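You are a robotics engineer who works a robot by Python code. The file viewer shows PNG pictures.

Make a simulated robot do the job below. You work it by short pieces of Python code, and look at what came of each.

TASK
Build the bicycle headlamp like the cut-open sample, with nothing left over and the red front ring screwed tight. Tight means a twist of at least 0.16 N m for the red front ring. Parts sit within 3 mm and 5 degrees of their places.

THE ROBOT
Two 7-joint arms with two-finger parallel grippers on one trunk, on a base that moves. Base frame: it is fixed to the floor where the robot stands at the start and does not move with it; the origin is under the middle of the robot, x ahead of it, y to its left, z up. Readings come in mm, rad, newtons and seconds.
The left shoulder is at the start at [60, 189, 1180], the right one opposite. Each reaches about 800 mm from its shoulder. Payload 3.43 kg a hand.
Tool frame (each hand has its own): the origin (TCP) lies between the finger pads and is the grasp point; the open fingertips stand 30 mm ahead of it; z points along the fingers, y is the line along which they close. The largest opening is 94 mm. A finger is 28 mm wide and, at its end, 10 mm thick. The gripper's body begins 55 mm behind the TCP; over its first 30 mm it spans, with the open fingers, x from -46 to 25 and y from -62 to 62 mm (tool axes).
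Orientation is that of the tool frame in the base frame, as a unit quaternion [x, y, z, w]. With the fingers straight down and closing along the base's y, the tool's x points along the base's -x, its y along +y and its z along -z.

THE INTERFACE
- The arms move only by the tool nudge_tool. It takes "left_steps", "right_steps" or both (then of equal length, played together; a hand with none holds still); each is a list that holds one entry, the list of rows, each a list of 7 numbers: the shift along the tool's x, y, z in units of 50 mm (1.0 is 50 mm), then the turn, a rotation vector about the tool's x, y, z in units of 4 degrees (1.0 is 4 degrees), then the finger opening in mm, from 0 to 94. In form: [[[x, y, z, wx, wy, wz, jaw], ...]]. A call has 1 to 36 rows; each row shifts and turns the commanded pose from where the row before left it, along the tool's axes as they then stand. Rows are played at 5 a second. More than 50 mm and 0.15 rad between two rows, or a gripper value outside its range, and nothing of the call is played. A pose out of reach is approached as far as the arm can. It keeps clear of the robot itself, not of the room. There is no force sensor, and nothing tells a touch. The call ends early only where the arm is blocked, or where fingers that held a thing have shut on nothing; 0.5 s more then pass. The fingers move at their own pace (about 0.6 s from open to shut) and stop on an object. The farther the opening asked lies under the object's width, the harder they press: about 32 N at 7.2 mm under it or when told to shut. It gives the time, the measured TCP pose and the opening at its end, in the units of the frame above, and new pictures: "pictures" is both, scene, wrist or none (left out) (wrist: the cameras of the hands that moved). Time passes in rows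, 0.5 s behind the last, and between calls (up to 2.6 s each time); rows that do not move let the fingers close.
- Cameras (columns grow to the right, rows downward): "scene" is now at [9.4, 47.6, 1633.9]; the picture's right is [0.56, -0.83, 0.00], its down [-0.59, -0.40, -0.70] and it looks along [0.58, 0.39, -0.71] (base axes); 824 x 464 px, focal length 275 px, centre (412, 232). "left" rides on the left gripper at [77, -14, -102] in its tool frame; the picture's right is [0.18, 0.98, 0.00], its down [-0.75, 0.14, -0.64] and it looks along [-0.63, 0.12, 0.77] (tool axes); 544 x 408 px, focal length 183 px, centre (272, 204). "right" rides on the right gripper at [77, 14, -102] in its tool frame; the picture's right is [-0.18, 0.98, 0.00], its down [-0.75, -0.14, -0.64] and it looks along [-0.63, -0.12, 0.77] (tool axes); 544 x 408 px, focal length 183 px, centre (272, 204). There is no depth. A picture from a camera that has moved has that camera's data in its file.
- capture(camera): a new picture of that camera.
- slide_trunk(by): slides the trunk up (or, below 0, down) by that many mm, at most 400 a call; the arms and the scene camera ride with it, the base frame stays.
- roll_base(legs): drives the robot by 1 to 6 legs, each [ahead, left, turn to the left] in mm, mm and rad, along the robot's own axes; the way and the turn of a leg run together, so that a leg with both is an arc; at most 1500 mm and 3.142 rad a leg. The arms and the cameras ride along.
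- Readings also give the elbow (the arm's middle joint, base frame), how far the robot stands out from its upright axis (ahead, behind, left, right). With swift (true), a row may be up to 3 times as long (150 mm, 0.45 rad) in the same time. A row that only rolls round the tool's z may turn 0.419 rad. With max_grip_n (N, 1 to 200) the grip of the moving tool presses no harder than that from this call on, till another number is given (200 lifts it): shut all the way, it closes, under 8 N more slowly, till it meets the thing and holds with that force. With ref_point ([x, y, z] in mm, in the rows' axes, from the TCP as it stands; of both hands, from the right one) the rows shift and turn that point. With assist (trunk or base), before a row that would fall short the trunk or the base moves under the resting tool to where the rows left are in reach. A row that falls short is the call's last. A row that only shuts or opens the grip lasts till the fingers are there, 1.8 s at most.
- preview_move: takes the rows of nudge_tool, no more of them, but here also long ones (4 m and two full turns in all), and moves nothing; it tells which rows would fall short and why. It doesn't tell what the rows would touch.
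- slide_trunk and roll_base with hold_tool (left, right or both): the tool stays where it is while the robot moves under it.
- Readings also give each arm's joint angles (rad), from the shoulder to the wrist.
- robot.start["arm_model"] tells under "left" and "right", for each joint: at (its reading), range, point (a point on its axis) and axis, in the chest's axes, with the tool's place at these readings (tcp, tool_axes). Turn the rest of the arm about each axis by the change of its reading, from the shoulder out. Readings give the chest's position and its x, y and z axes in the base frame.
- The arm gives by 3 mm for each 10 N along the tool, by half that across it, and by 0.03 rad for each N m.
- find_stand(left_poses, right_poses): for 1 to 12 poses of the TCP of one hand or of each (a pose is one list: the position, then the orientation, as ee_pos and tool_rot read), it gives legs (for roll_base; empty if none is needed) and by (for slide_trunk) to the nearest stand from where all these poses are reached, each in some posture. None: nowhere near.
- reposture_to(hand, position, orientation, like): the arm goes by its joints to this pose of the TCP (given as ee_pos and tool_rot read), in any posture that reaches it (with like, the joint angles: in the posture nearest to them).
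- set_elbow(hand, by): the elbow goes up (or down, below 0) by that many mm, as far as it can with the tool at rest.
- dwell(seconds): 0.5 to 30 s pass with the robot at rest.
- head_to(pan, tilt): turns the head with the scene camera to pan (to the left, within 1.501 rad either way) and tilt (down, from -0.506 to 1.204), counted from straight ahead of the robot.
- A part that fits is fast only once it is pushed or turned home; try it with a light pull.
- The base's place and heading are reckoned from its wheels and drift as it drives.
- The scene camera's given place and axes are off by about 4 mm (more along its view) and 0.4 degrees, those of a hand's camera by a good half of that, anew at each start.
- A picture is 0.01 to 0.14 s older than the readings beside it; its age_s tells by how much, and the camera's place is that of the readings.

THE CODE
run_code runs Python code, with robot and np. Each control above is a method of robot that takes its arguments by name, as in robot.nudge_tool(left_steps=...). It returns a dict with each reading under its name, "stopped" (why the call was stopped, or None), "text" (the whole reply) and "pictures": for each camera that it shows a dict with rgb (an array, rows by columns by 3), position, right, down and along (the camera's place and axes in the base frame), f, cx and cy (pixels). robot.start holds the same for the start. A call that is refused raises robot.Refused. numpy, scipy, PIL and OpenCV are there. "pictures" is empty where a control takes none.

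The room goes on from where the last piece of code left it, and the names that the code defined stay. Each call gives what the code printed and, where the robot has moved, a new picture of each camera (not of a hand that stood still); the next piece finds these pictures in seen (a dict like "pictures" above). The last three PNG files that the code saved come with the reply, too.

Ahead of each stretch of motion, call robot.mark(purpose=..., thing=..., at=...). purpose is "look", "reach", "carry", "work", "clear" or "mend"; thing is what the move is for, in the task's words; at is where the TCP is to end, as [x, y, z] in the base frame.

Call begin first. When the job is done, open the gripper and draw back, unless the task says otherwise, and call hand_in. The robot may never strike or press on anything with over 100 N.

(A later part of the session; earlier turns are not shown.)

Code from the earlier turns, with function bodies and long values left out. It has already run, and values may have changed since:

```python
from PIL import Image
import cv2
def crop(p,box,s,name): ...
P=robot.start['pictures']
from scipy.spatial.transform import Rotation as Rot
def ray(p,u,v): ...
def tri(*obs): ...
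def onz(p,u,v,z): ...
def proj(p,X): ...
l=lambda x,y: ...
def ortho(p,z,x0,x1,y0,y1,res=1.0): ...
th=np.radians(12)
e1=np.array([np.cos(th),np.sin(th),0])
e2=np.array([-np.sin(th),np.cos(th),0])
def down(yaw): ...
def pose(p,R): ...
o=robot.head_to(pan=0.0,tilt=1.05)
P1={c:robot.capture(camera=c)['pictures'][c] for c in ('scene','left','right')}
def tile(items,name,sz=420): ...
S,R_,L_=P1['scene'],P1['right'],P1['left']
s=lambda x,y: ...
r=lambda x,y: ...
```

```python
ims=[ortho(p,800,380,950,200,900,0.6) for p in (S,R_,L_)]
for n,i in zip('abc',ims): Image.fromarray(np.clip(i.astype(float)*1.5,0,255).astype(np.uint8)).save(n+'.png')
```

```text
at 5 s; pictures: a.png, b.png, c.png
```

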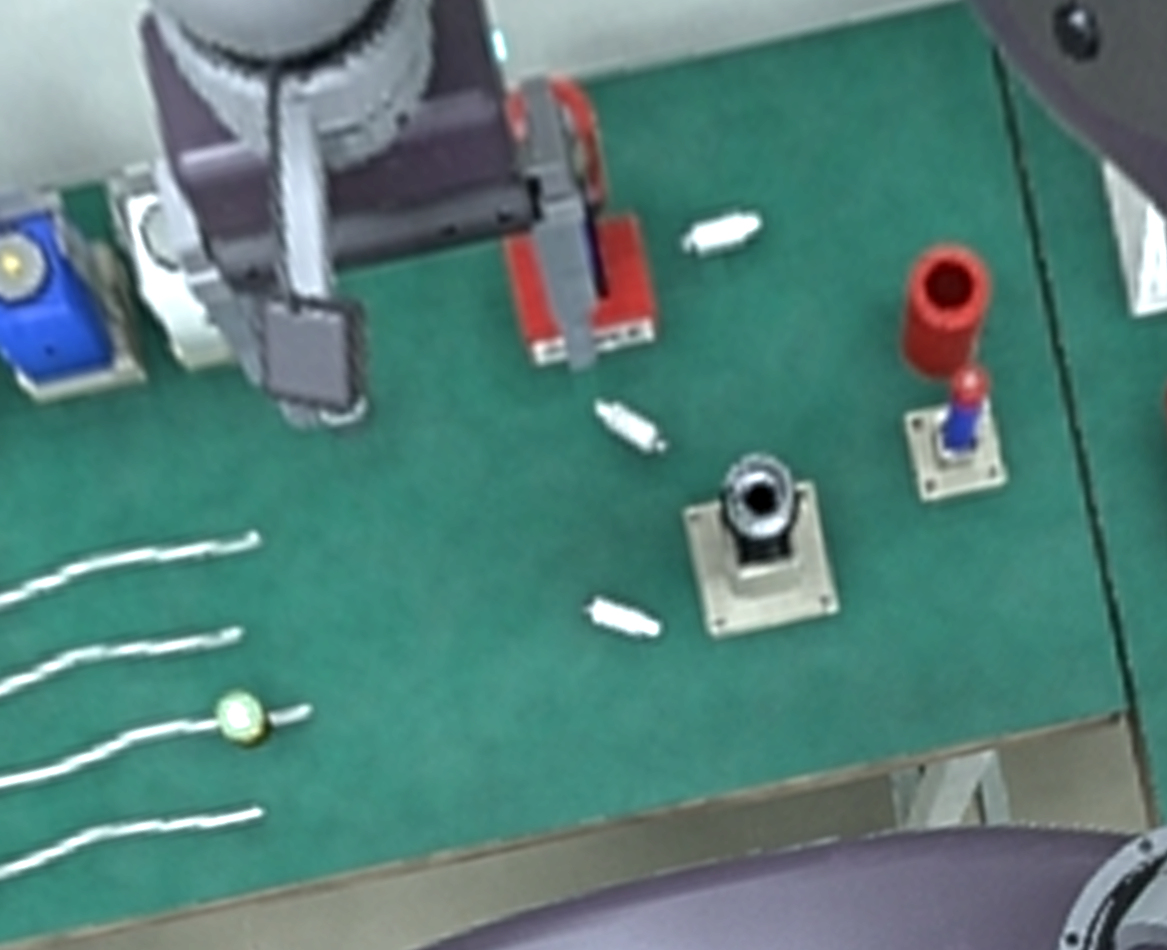

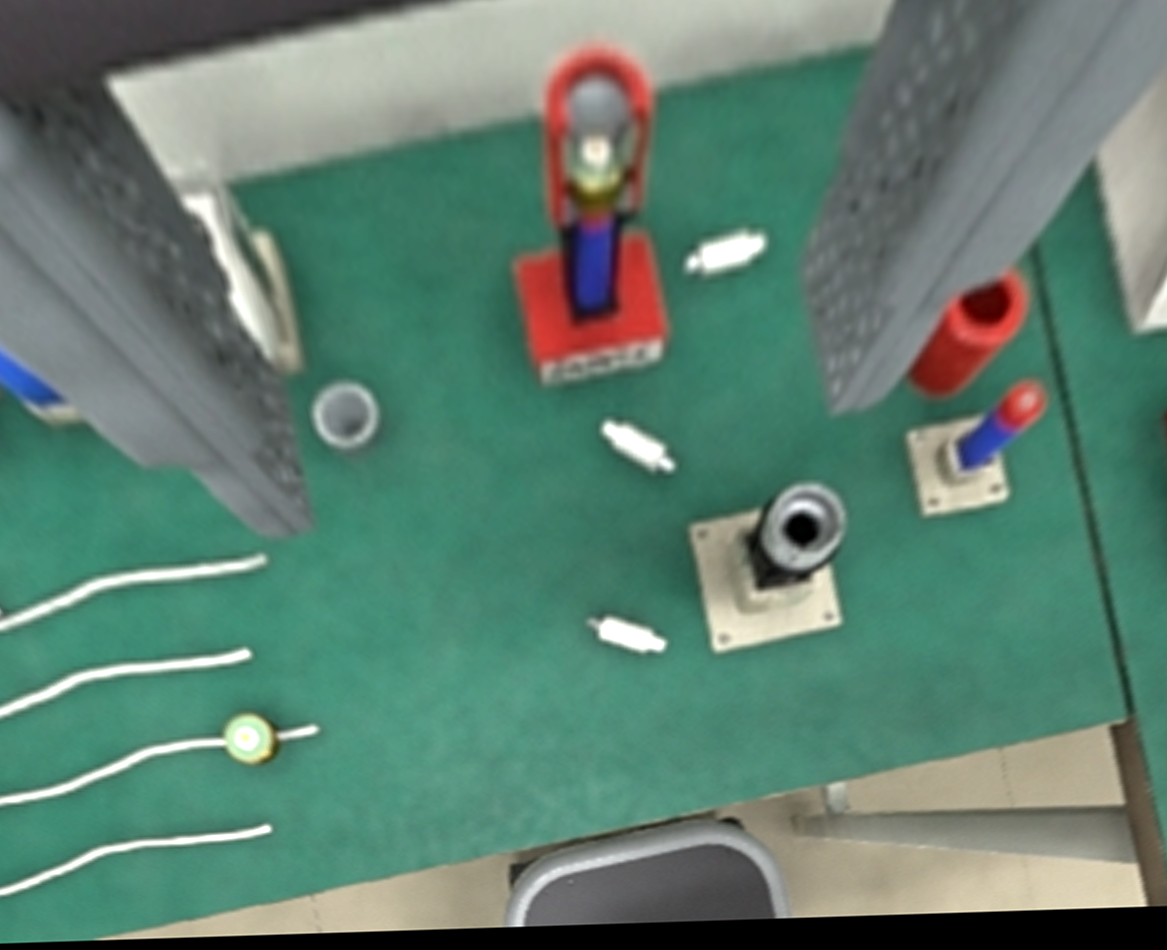

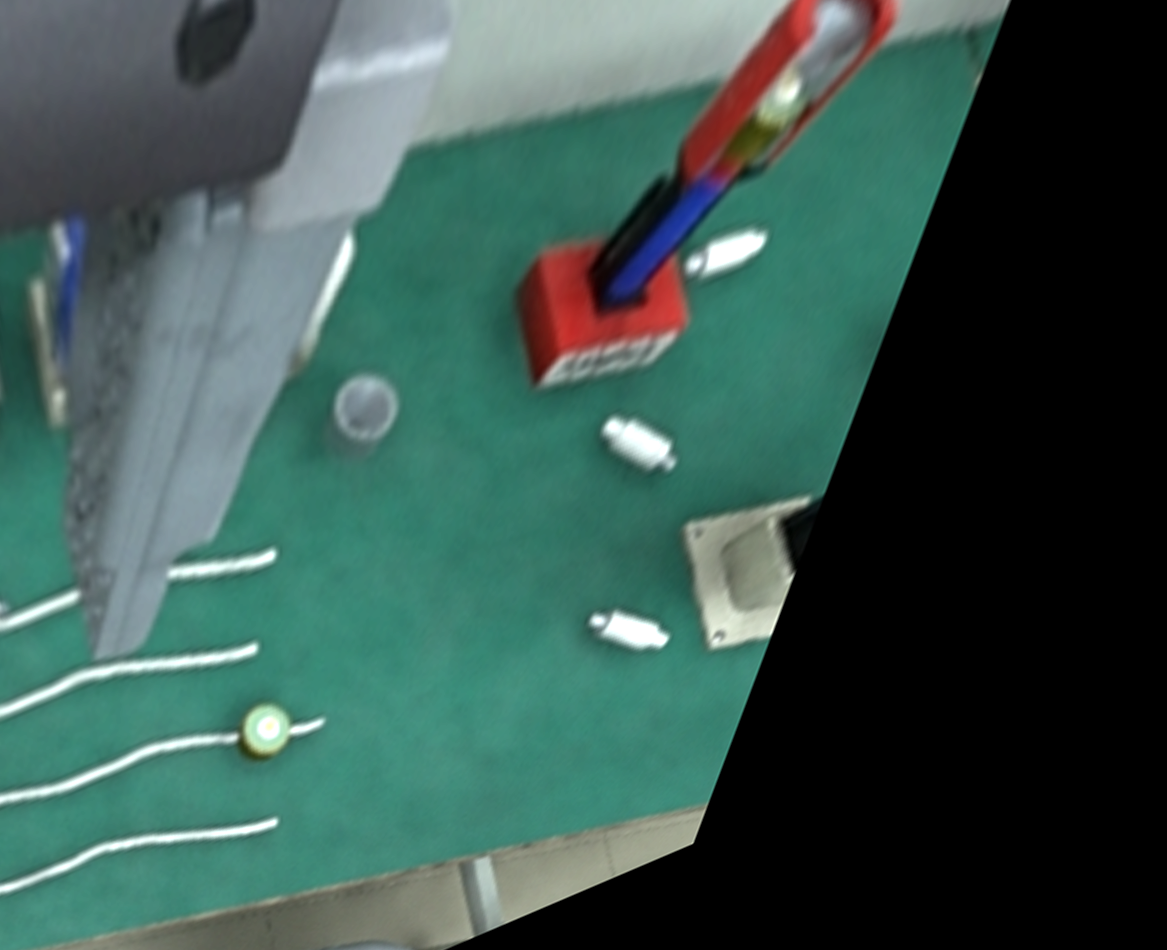

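```python
from scipy.spatial.transform import Slerp
last=dict(o)
CMD={h:[np.array(robot.capture(camera=h).get(h+'_ee_pos',o[h+'_ee_pos']),float),Rot.from_quat(o[h+'_tool_rot']),94.0] for h in ('left','right')}
def T(a,b,z): return e1*a+e2*b+np.array([0,0,z])
def plan(h,wps):
    """wps: list of (pos,R,jaw,nrows). returns rows and final cmd"""
    p,R,j=CMD[h];rows=[]
    for (p1,R1,j1,n) in wps:
        p1=p if p1 is None else np.array(p1,float);R1=R if R1 is None else R1;j1=j if j1 is None else j1
        rv=(R.inv()*R1).as_rotvec()/n;dp=(p1-p)/n
        for i in range(n):
            d=R.inv().apply(dp)
            rows.append([float(x) for x in (*(d/50),*(np.degrees(rv)/4),j1)])
            R=R*Rot.from_rotvec(rv)
        p,R,j=p1,R1,j1
    return rows,[p,R,j]
def rep(o,hs):
    for h in hs:
        p=np.array(o[h+'_ee_pos']);R=Rot.from_quat(o[h+'_tool_rot'])
        print(h,'t',o['time_s'],'pos',p,'err',(p-CMD[h][0]).round(1),'roterr deg',np.degrees((R*CMD[h][1].inv()).as_rotvec()).round(2),'w',o[h+'_gripper_width'],'q',o[h+'_joint angles'],'stopped',o['stopped'])
LOG=[]
def go(left=None,right=None,**kw):
    global last
    a={};new={}
    for h,w in (('left',left),('right',right)):
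        if w: rows,new[h]=plan(h,w);a[h+'_steps']=[rows]
    if len(a)==2:
        n=max(len(v[0]) for v in a.values())
        for v in a.values():
            while len(v[0])<n: v[0].append([0,0,0,0,0,0,v[0][-1][6]])
    o=robot.nudge_tool(**a,**kw);CMD.update(new);last=o;rep(o,new)
    if o['stopped']: print(o['text'])
    return o
def snap(h):
    p=robot.capture(camera=h)['pictures'][h]
    if h!='scene':
        p['tcp']=np.array(last[h+'_ee_pos']);p['R']=Rot.from_quat(last[h+'_tool_rot']);p['cmd']=list(CMD[h]);p['w']=last[h+'_gripper_width'];p['q']=last[h+'_joint angles']
    p['h']=h;LOG.append(p);return p
def prev(h,wps):
    print(robot.preview_move(**{h+'_steps':[plan(h,wps)[0]]})['text'])
R1=snap('right');L1=snap('left')
for p in (R1,L1): print(p['R'].inv().apply(p['position']-p['tcp']),p['R'].inv().apply(p['along']))
Rv=down(12)*Rot.from_euler('y',-10,degrees=True)
print(Rv.apply([0,0,1]))
w=[(T(745,345,1000),Rv,None,7)]
prev('right',w)
robot.mark(purpose='reach',thing='battery',at=[float(x) for x in T(745,345,1000)])
o=go(right=w)
R2=snap('right');print(R2['R'].inv().apply(R2['position']-R2['tcp']),R2['R'].inv().apply(R2['along']))
u,v=proj(R2,[766,551,890]);tile([(R2,(u,v),50)],'a.png',900)
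Image.open('a.png').rotate(180).save('a.png')
u,v=proj(R2,[603,441,880]);tile([(R2,(u,v),50)],'b.png',900)
```

```text
[  76.4949336    13.86091155 -101.20168113] [-0.63215726 -0.11927032  0.7655413 ]
[  76.27012695  -14.21198338 -101.95531994] [-0.63032385  0.11864781  0.76722822]
[ 0.16985355  0.03610349 -0.98480775]
every row is in reach
right t 7.8 pos [658.  492.5 999.1] err [ 1.   0.1 -0.9] roterr deg [-0.11 -0.05 -0.14] w 93.8 q [-0.405, 0.447, 0.354, 1.758, -0.168, 0.428, 0.564] stopped None
[  76.29167219   13.7693443  -101.04724594] [-0.62965985 -0.11573226  0.7681387 ]
at 8 s; pictures: scene, right, a.png, b.png
```

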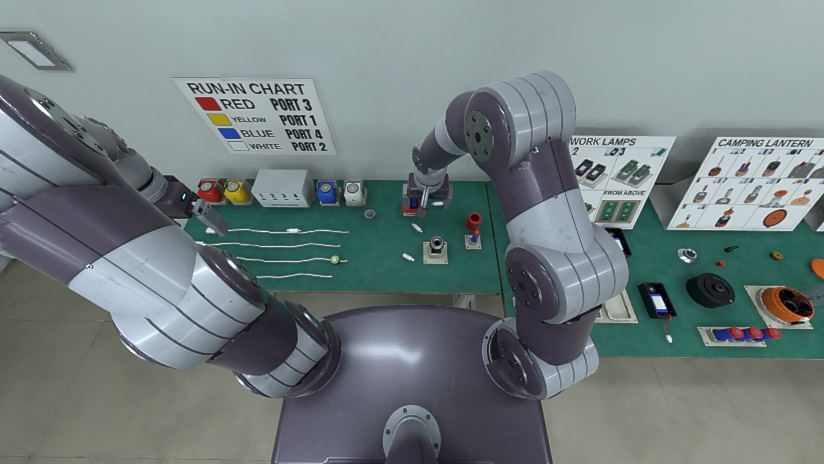

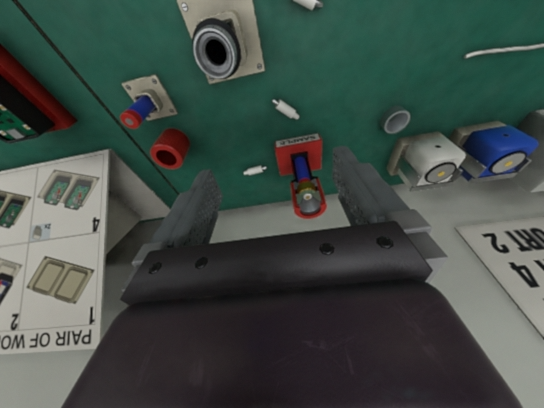

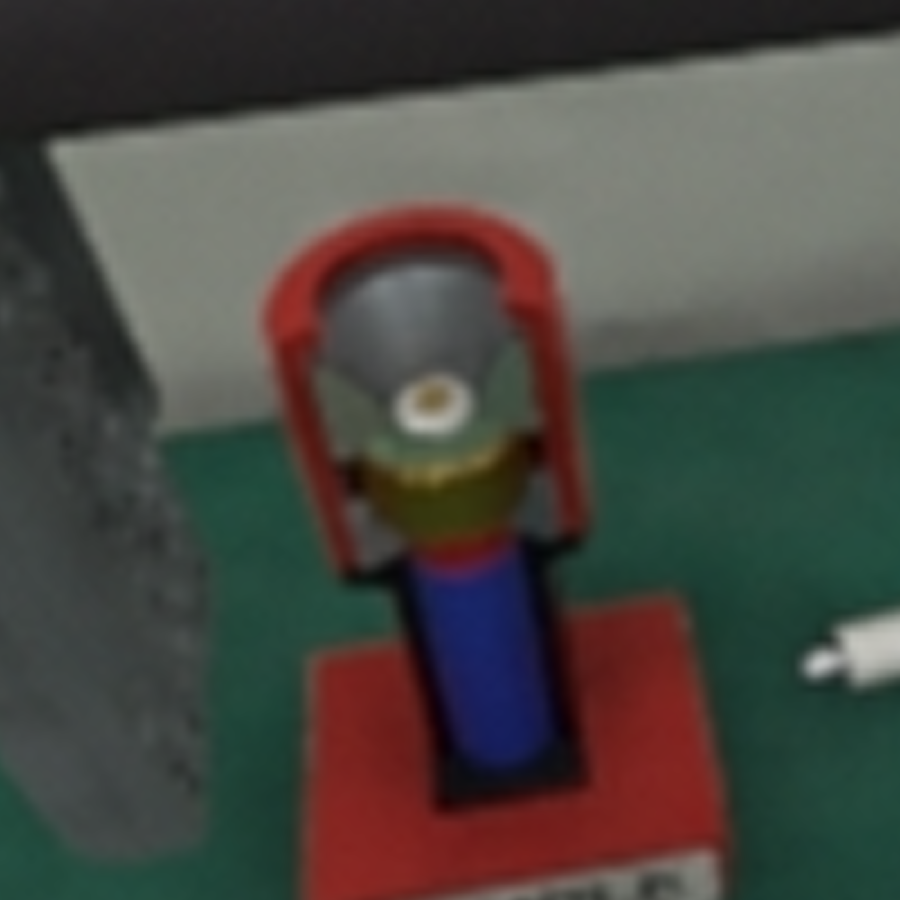

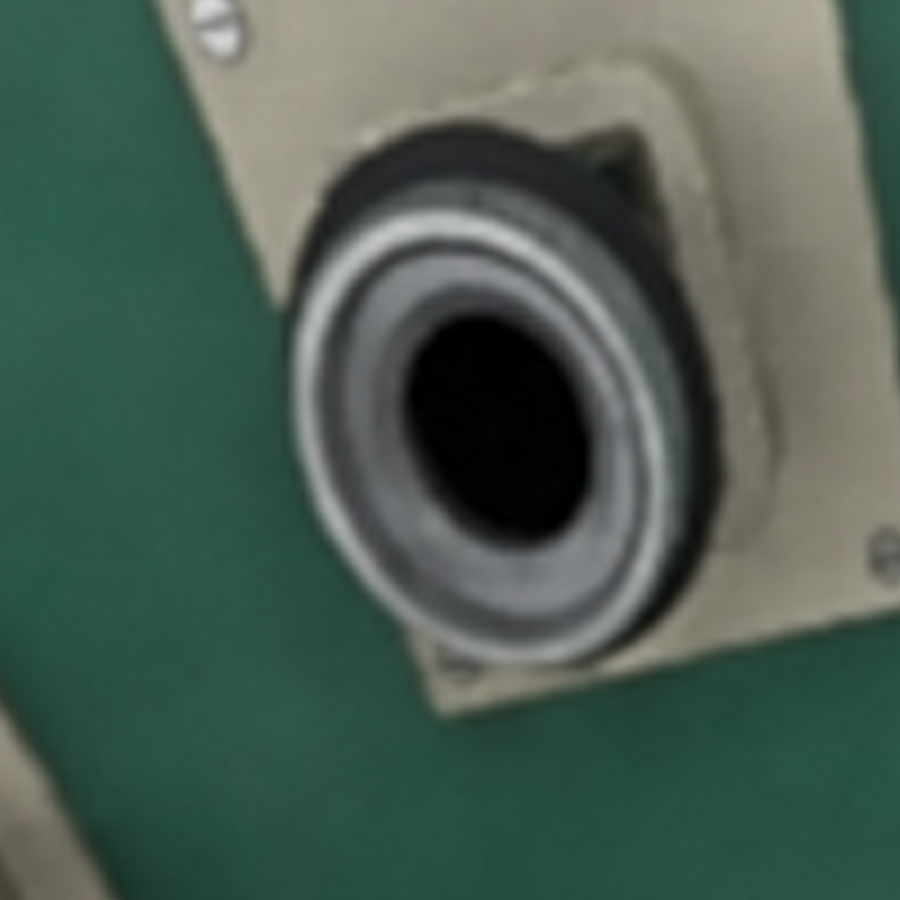

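```python
def oview(items,name,half=35,sz=490,gain=1.3):
    """items: (pic, centre xyz, [radii]) ; ortho view, x up, y left"""
    ims=[]
    for it in items:
        p,c=it[0],it[1];res=2*half/sz
        im=np.clip(ortho(p,c[2],c[0]-half,c[0]+half,c[1]-half,c[1]+half,res)[:sz,:sz]*gain,0,255).astype(np.uint8).copy()
        cv2.drawMarker(im,(sz//2,sz//2),(255,255,0),cv2.MARKER_CROSS,12,1)
        for r_ in (it[2] if len(it)>2 else []):
            for a in range(0,360,10): cv2.circle(im,(int(round(sz/2+r_/res*np.cos(np.radians(a)))),int(round(sz/2+r_/res*np.sin(np.radians(a))))),1,(255,255,0),-1)
        ims.append(im)
    while len(ims)%3 and len(ims)>3: ims.append(ims[0]*0)
    Image.fromarray(np.vstack([np.hstack(ims[i:i+3]) for i in range(0,len(ims),3)])).save(name)
def ortho(p,z,x0,x1,y0,y1,res=1.0):
    xs=np.arange(x1,x0,-res);ys=np.arange(y1,y0,-res)
    X,Y=np.meshgrid(xs,ys,indexing='ij')
    uv=proj(p,np.stack([X,Y,np.full_like(X,z)],-1)).astype(np.float32)-0.5
    return cv2.remap(p['rgb'],uv[...,0],uv[...,1],cv2.INTER_CUBIC)
u,v=proj(R2,[603,441,880])
b=tri((R1,212.6,143.8),(R2,u+(483-450)/9,v+(434-450)/9));print('body',b)
bt=tri((R1,167.2,170.4),(R2,129.5,120));print('bat',bt)
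rg=tri((R1,182,187.4),(R2,166,157.5));print('ring',rg)
rf=tri((R1,320.2,172.2),(R2,397,122.5),(L1,141.5,175));print('refl',rf)
oview([(R1,b[0],[18]),(R1,bt[0],[9]),(R1,rg[0],[22]),(R2,b[0],[18]),(R2,bt[0],[9]),(R2,rg[0],[22])],'a.png')
```

```text
body (array([602.5, 444. , 876.2]), [0.3, 0.3])
bat (array([662.6, 338. , 879.8]), [1.4, 1.4])
ring (array([762.3, 312.6, 805.1]), [1.1, 1.1])
refl (array([692.2, 689.6, 816.3]), [1.0, 0.7, 0.4])
at 8 s; pictures: a.png
```

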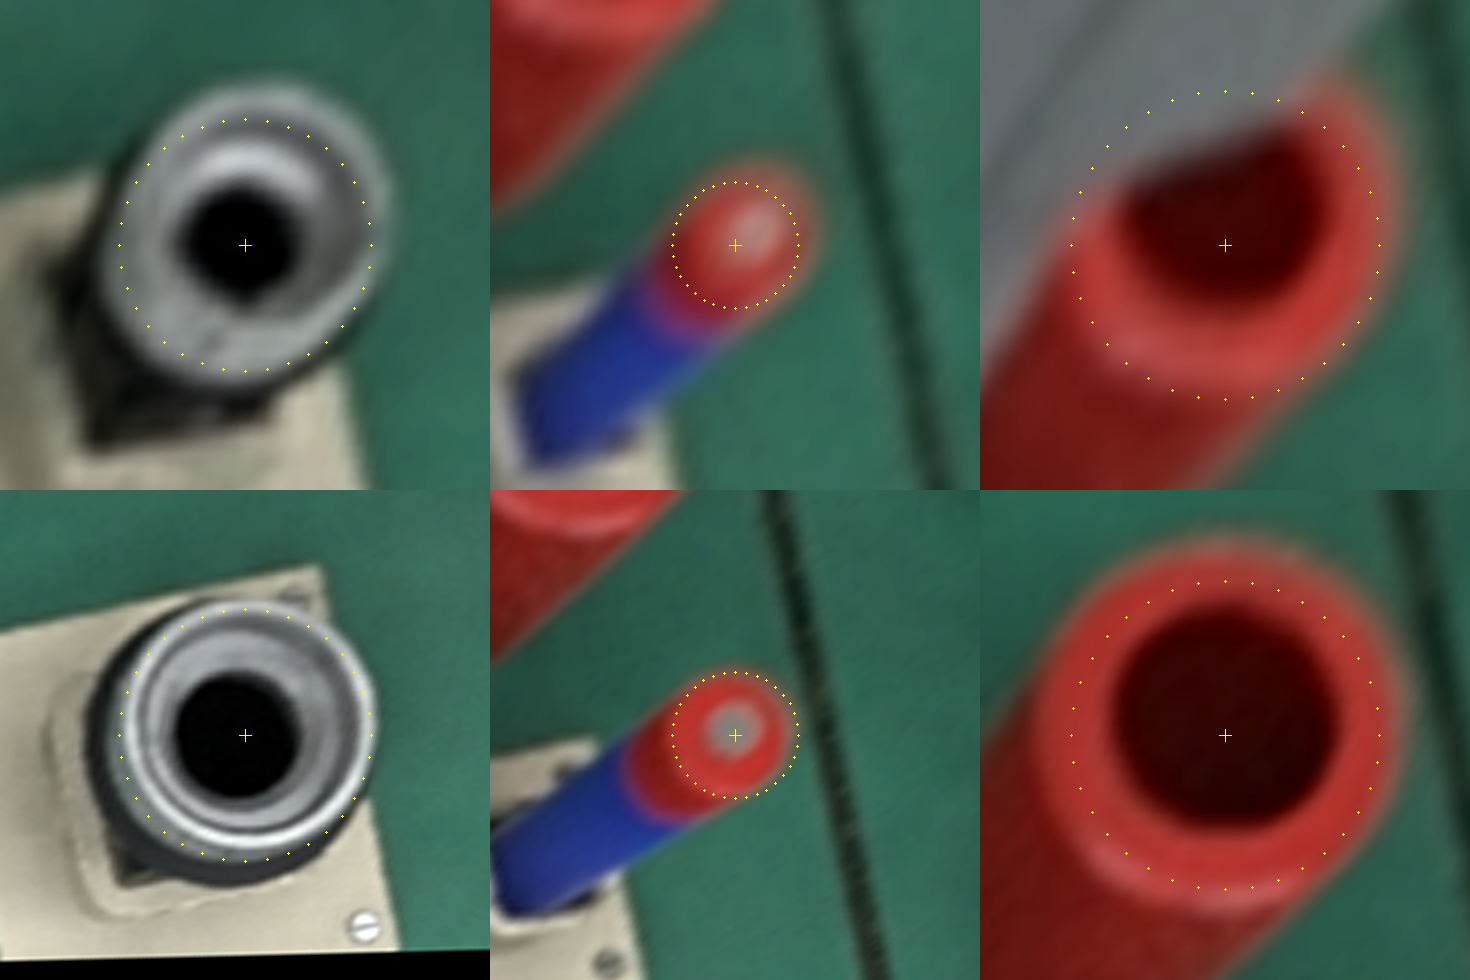

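```python
D12=down(12)
robot.mark(purpose='reach',thing='battery',at=[672,329,925])
o=go(right=[([669,365,955],D12,50,5),([672,329,925],D12,50,3)])
R3=snap('right');print(R3['R'].inv().apply(R3['position']-R3['tcp']),R3['R'].inv().apply(R3['along']))
oview([(R2,[603,443,880],[18]),(R2,[672,329,868],[9]),(R2,[735,338,848],[22]),(R3,[603,443,880],[18]),(R3,[672,329,868],[9]),(R3,[735,338,848],[22])],'a.png')
crop(R3,(150,80,400,260),5,'b.png')
```

```text
right t 10.5 pos [671.  328.8 926.7] err [-1.  -0.2  1.7] roterr deg [-0.1  -0.13  0.29] w 50.6 q [0.03, 0.559, 0.436, 1.778, 0.0, 0.365, -0.023] stopped None
[ 75.28925059  14.17121183 -99.76525197] [-0.63222451 -0.1192276   0.76548788]
at 11 s; pictures: scene, right, a.png, b.png
```

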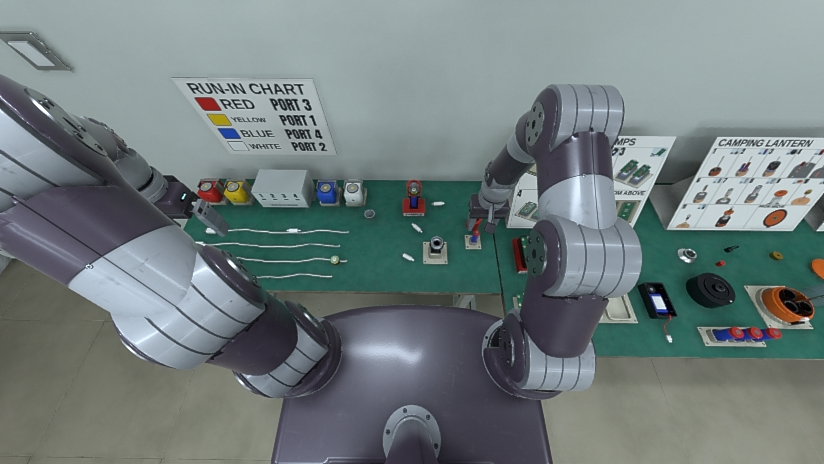

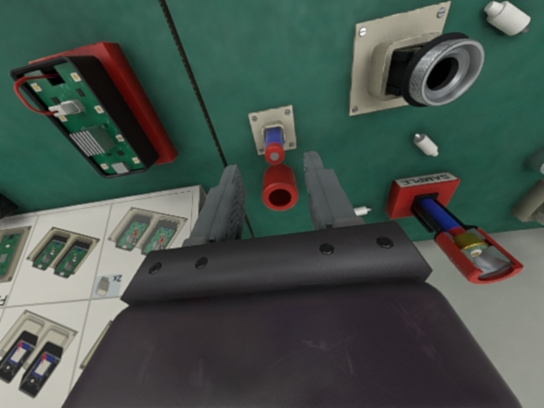

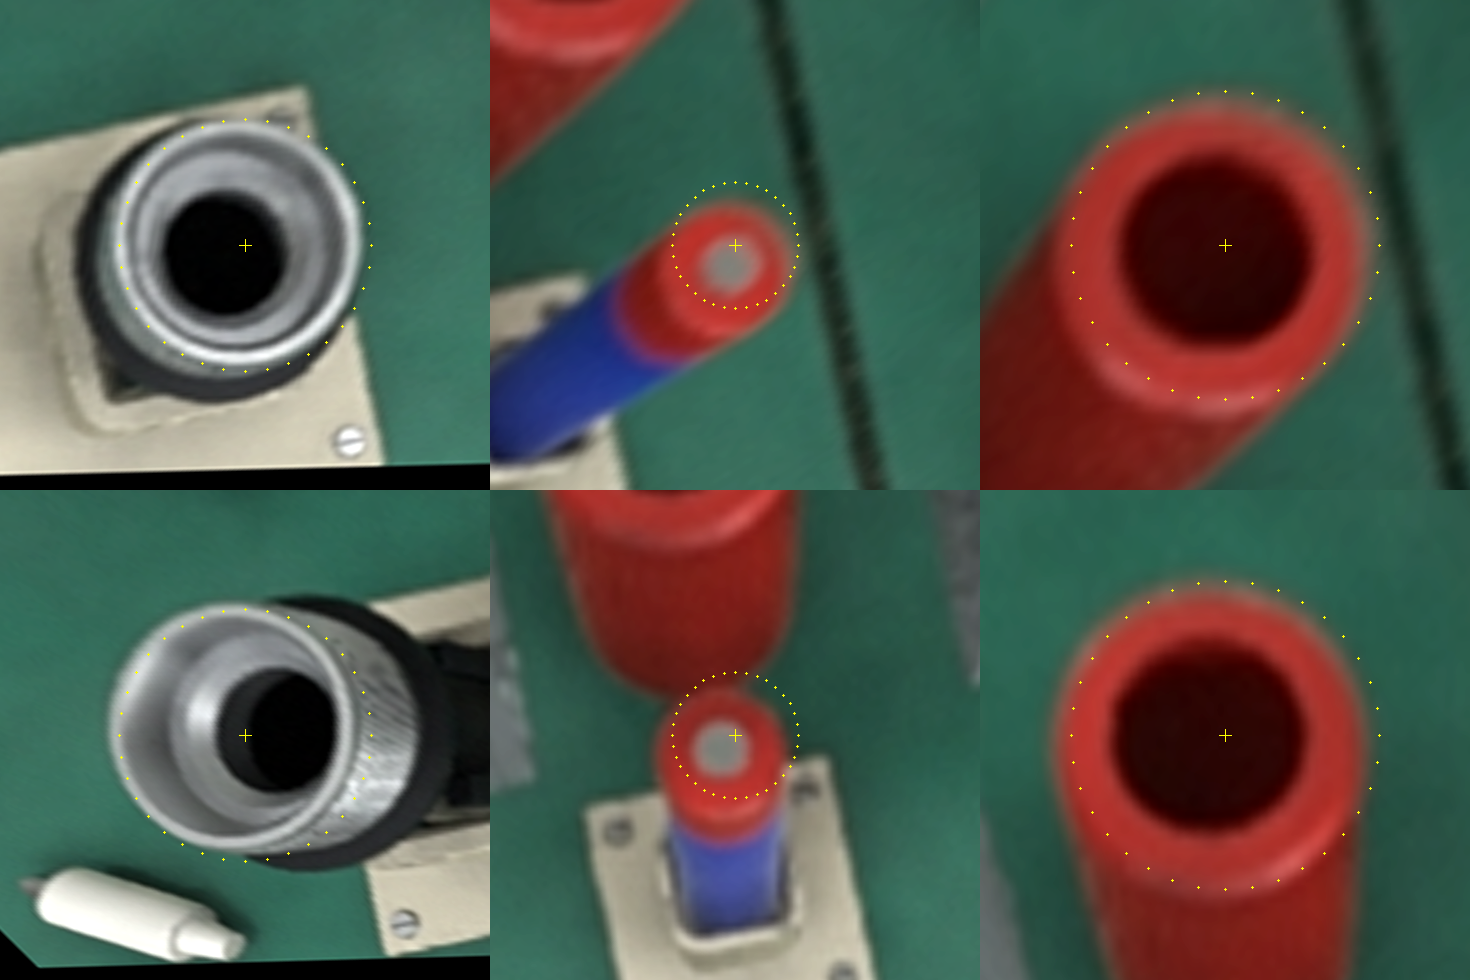

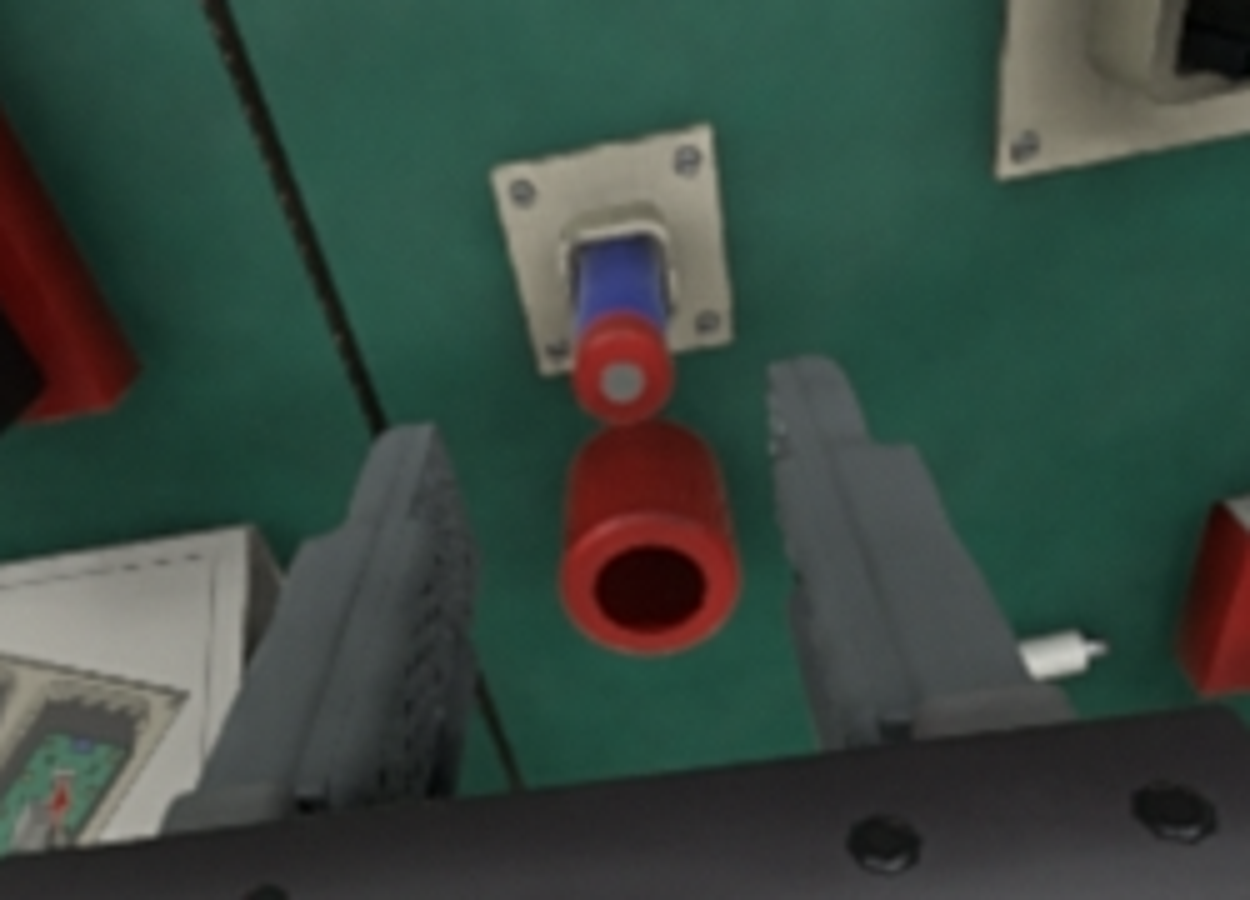

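```python
def toolcam(h):
    sg=1 if h=='right' else -1
    al=np.array([-0.6315,-0.1185*sg,0.7663]);al/=np.linalg.norm(al)
    ri=np.array([-0.1845*sg,0.9828,0]);ri-=al*(ri@al);ri/=np.linalg.norm(ri)
    return dict(position=np.array([76.6,14.0*sg,-101.8]),along=al,right=ri,down=np.cross(al,ri),f=182.8,cx=272.,cy=204.)
for p in (R1,R2,R3):
    c=p['cmd'];print(c[1].inv().apply(p['position']-c[0]).round(2),c[1].inv().apply(p['along']).round(4),c[1].inv().apply(p['right']).round(4))
tc=toolcam('right')
print(onz(tc,304,153,30),onz(tc,237,164.8,30))
def fk(h,q,o):
    m=robot.start['arm_model'][h];p=np.array(m['tcp']);A=np.array(m['tool_axes']).T
    for i in range(6,-1,-1):
        Ri=Rot.from_rotvec(np.array(m['axis'][i])*(q[i]-m['at'][i])).as_matrix();pt=np.array(m['point'][i])
        p=pt+Ri@(p-pt);A=Ri@A
    C=np.array(o['chest axes']).T
    return np.array(o['chest position'])+C@p,C@A
print(fk('right',R3['q'],last),last['chest position'])
for i in range(3):
    c=robot.capture(camera='right');print(c['pictures']['right']['position'],c['pictures']['right']['along'],c.get('right_ee_pos'))
tile([(R3,(237,175),25),(R3,(310,165),25),(R3,(480,250),50)],'a.png',480)
```

```text
[  76.49   13.86 -101.2 ] [-0.6322 -0.1193  0.7655] [-1.849e-01  9.828e-01  4.000e-04]
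[ 75.46  14.11 -99.92] [-0.6297 -0.1189  0.7676] [-1.866e-01  9.824e-01 -9.000e-04]
[  76.56   14.02 -101.3 ] [-0.6342 -0.1177  0.7641] [-0.1813  0.9834  0.001 ]
[13.4 27.  30. ] [ 13.2 -26.3  30. ]
(array([671.36003009, 325.26059544, 926.47532349]), array([[-9.77861968e-01, -2.09471608e-01,  2.96046791e-03],
       [-2.09471062e-01,  9.77866906e-01,  1.21706424e-03],
       [-3.21539303e-03,  5.89739122e-04, -9.99997366e-01]])) [212.4, 429.7, 1179.3]
[ 594.2  326.8 1026.3] [ 0.6448  0.0167 -0.7641] None
[ 594.2  326.8 1026.3] [ 0.6448  0.0167 -0.7641] None
[ 594.2  326.8 1026.3] [ 0.6448  0.0167 -0.7641] None
at 11 s; pictures: a.png
```

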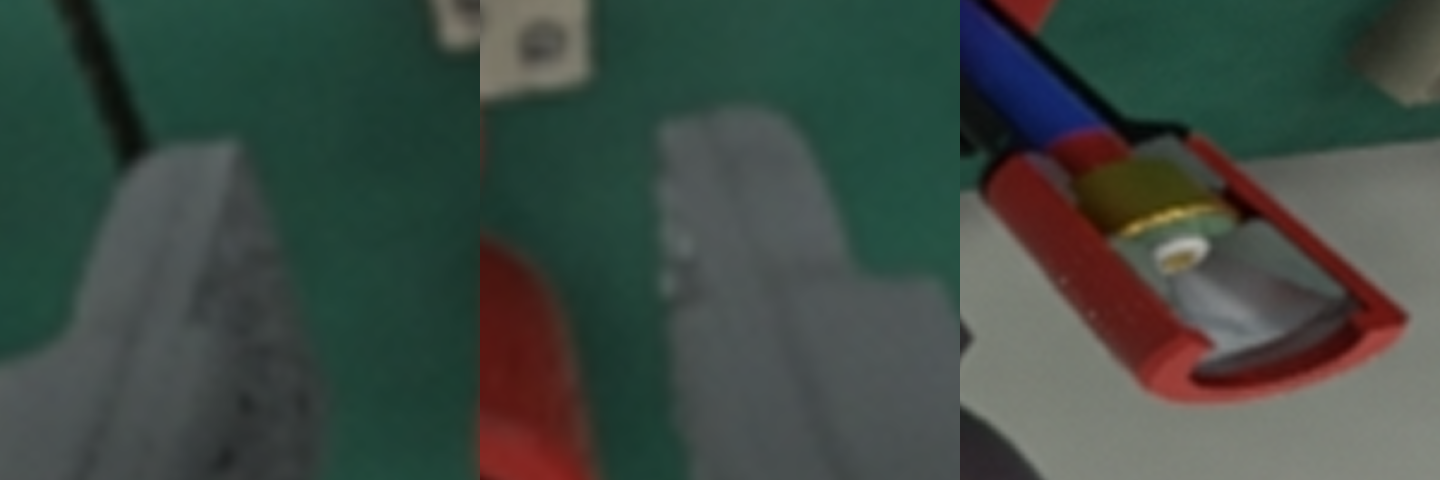

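```python
tile([(R2,(208,180),20),(R2,(340,158),20),(R3,(237,170),20),(R3,(310,160),20),(L1,(208,158),20),(L1,(336,180),20)],'a.png',400)
# vertical section of the sample
def vsec(p,c,ax,z0,z1,half,res=0.2):
    zs=np.arange(z1,z0,-res);ss=np.arange(half,-half,-res)
    Z,Ss=np.meshgrid(zs,ss,indexing='ij')
    X=np.array([c[0],c[1],0])+Ss[...,None]*ax+Z[...,None]*np.array([0,0,1.])
    uv=proj(p,X).astype(np.float32)-0.5
    im=np.clip(cv2.remap(p['rgb'],uv[...,0],uv[...,1],cv2.INTER_CUBIC)*1.4,0,255).astype(np.uint8)
    for z in range(int(np.ceil(z0/10)*10),int(z1),10):
        y=int((z1-z)/res);cv2.line(im,(0,y),(12,y),(255,255,0),1);cv2.putText(im,str(z),(14,y+4),0,0.4,(255,255,0))
        for k in range(-int(half//10),int(half//10)+1): cv2.circle(im,(int((half+10*k)/res),y),1,(255,255,0),-1)
    return im
u,v=proj(R2,[766,551,890])
led=tri((R2,u-(433-450)/9,v-(398-450)/9),(R3,430+(1178-960)/4.8,200+260/4.8));print(led)
Image.fromarray(np.hstack([vsec(p,led[0],e2,800,960,40) for p in (R2,R3,P['right'])])).save('b.png')
```

```text
(array([755.5, 548.6, 911.4]), [0.2, 0.2])
at 11 s; pictures: a.png, b.png
```

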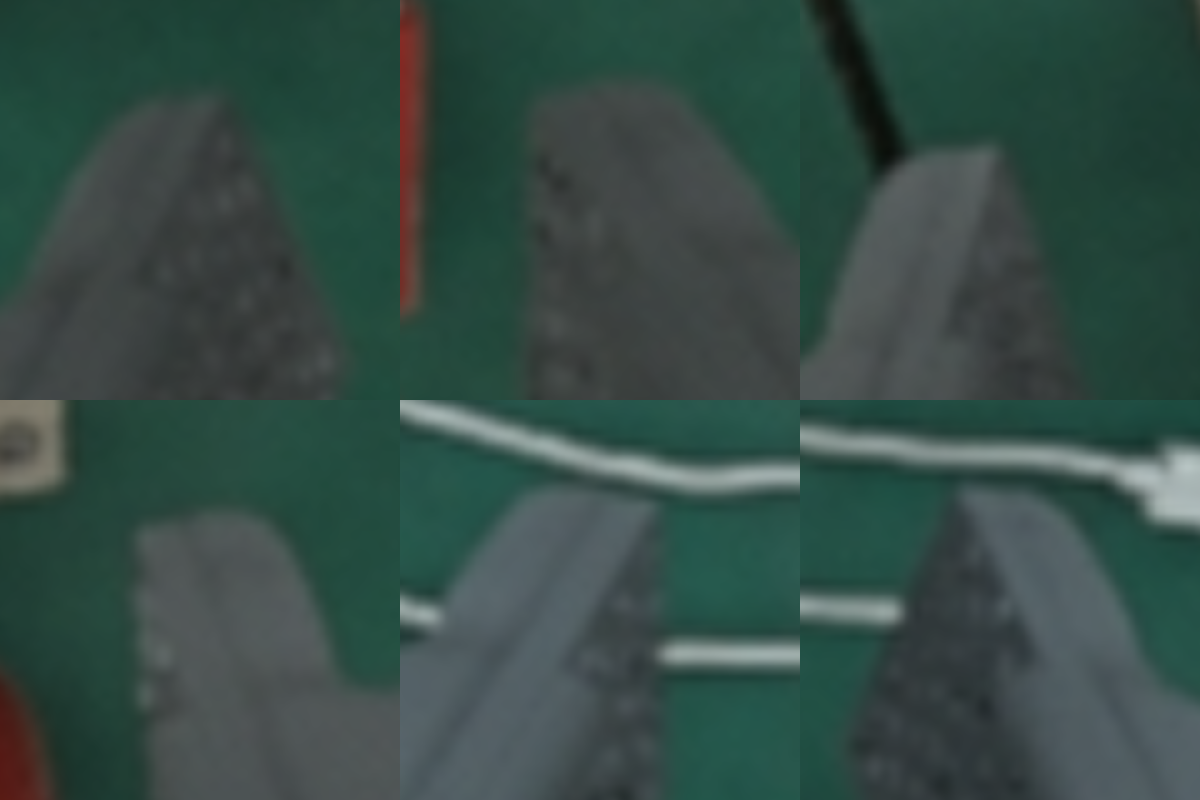

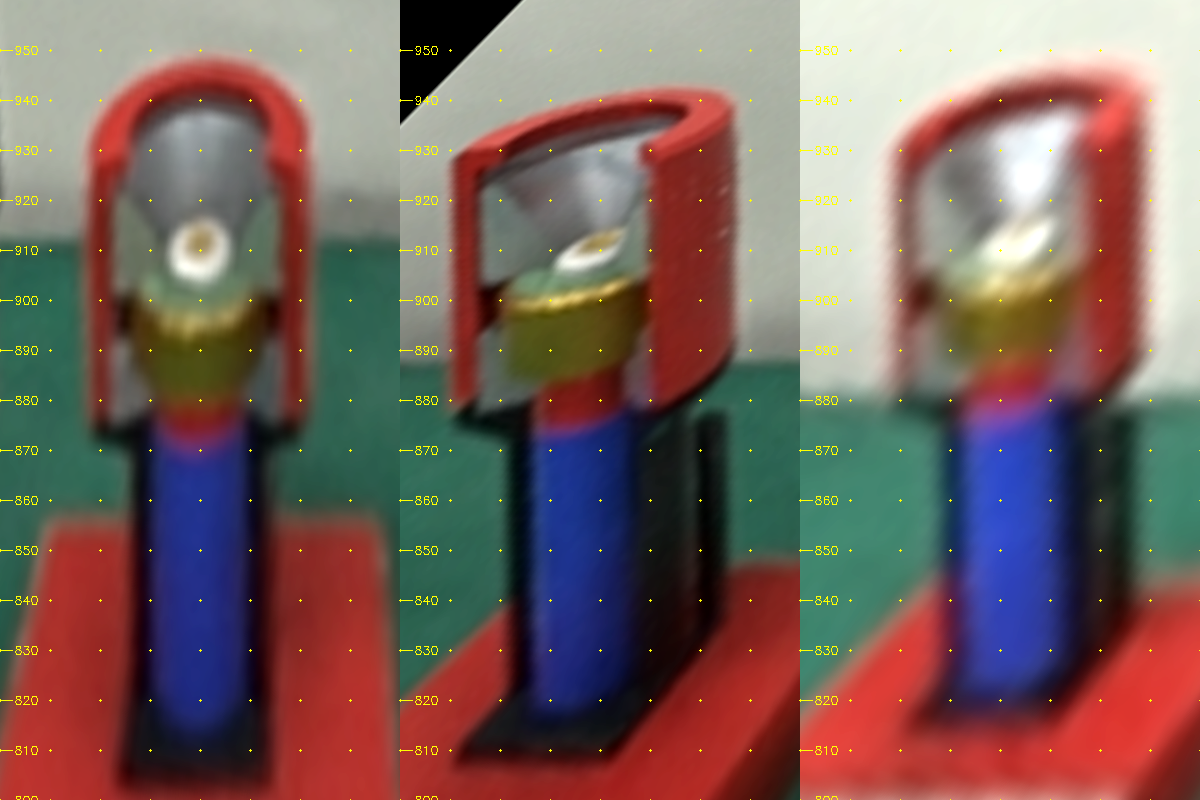

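```python
tl=toolcam('left')
print(onz(tc,210.5,169.2,30),onz(tc,333,148.3,30))
print(onz(tc,236.8,164.5,30),onz(tc,303.5,152.6,30))
print(onz(tl,214,148.3,30),onz(tl,332,168.7,30))
def tview(p,z,half=60,res=0.2,radii=(),c=(0,0),gain=1.6):
    t=dict(toolcam(p['h']),rgb=p['rgb'])
    im=np.clip(ortho(t,z,-half,half,-half,half,res)*gain,0,255).astype(np.uint8)[:,::-1].copy()  # x up, y right
    n=im.shape[0]
    for a in range(-int(half//10),int(half//10)+1):
        for b in range(-int(half//10),int(half//10)+1): cv2.circle(im,(int(n/2+10*b/res),int(n/2-10*a/res)),2 if a==b==0 else 1,(255,255,0),-1)
    for r_ in radii:
        for a in range(0,360,10): cv2.circle(im,(int(round(n/2+(c[1]+r_*np.cos(np.radians(a)))/res)),int(round(n/2-(c[0]+r_*np.sin(np.radians(a)))/res))),1,(0,255,255),-1)
    return im
Image.fromarray(np.hstack([tview(R2,30,70),tview(L1,30,70)])).save('a.png')
```

```text
[ 13.4 -48.6  30. ] [13.1 48.6 30. ]
[ 13.5 -26.4  30. ] [13.8 26.6 30. ]
[ 13.5 -46.4  30. ] [13.6 47.3 30. ]
at 11 s; pictures: a.png
```

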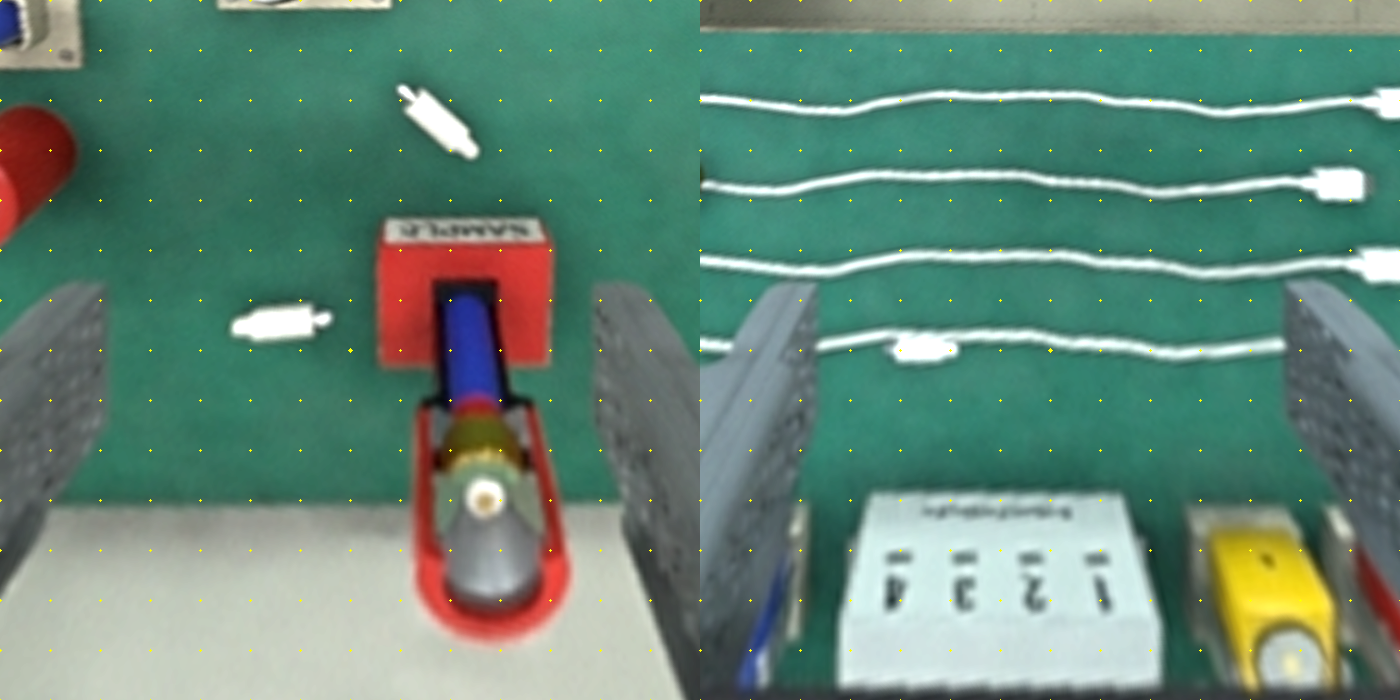

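```python
robot.mark(purpose='reach',thing='battery',at=[671.6,331.2,882])
o=go(right=[([671.6,331.2,900],None,36,2),([671.6,331.2,882],None,32,2),(None,None,0,1)],max_grip_n=18)
R4=snap('right')
Image.fromarray(np.hstack([tview(R4,16,50,0.15,[9]),tview(R4,30,50,0.15,[9])])).save('a.png')
```

```text
right t 12.9 pos [671.2 331.4 883.1] err [-0.4  0.2  1.1] roterr deg [-0.13  0.1   0.29] w 17.3 q [0.023, 0.672, 0.471, 1.71, 0.005, 0.286, -0.023] stopped None
at 13 s; pictures: scene, right, a.png
```

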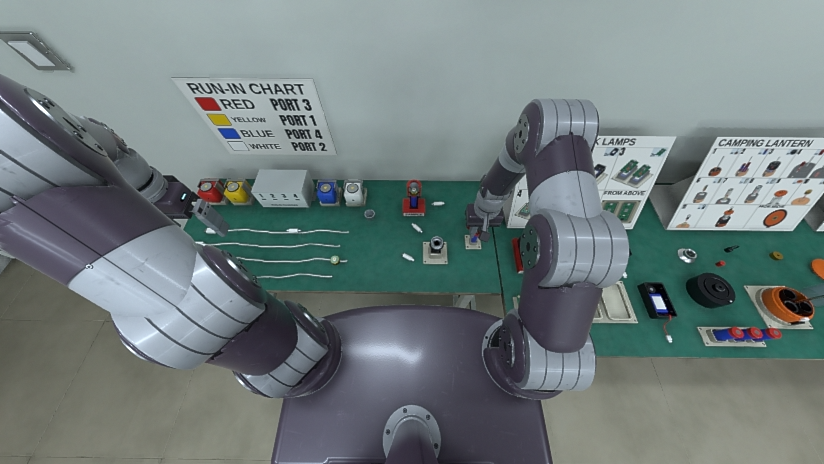

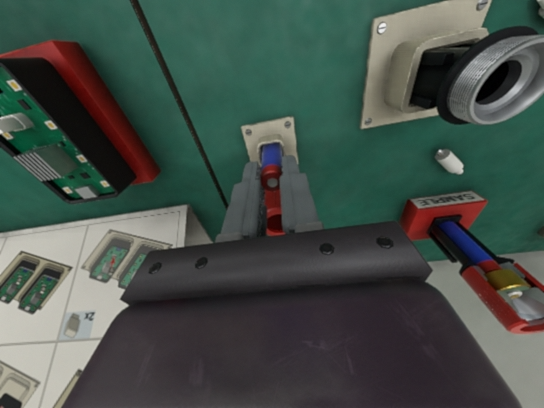

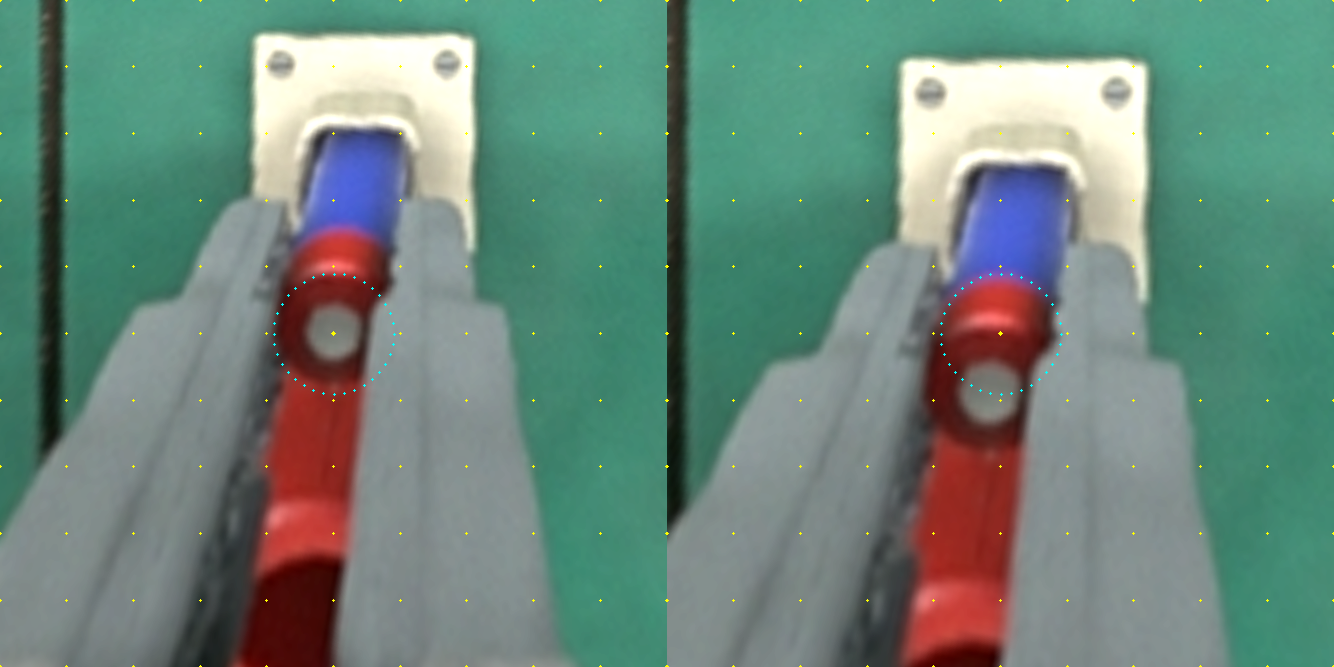

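```python
robot.mark(purpose='carry',thing='battery',at=[605.4,445,970])
o=go(right=[([671.6,331.2,920],None,None,3),([660,351,965],None,None,2),([630,403,977],None,None,2),([605.4,445,970],None,None,3)])
R5=snap('right')
Image.fromarray(np.hstack([tview(R5,81,50,0.15,[9]),tview(R5,90,50,0.15,[17.5])])).save('a.png')
oview([(p,[604,444.7,881],[17.5]) for p in (R2,R3,R4,R5)],'b.png')
```

```text
right t 15.5 pos [604.1 444.3 970.6] err [-1.3 -0.7  0.6] roterr deg [0.   0.   0.29] w 17.3 q [-0.344, 0.4, 0.428, 1.883, 0.0, 0.429, 0.349] stopped None
at 16 s; pictures: scene, right, a.png, b.png
```

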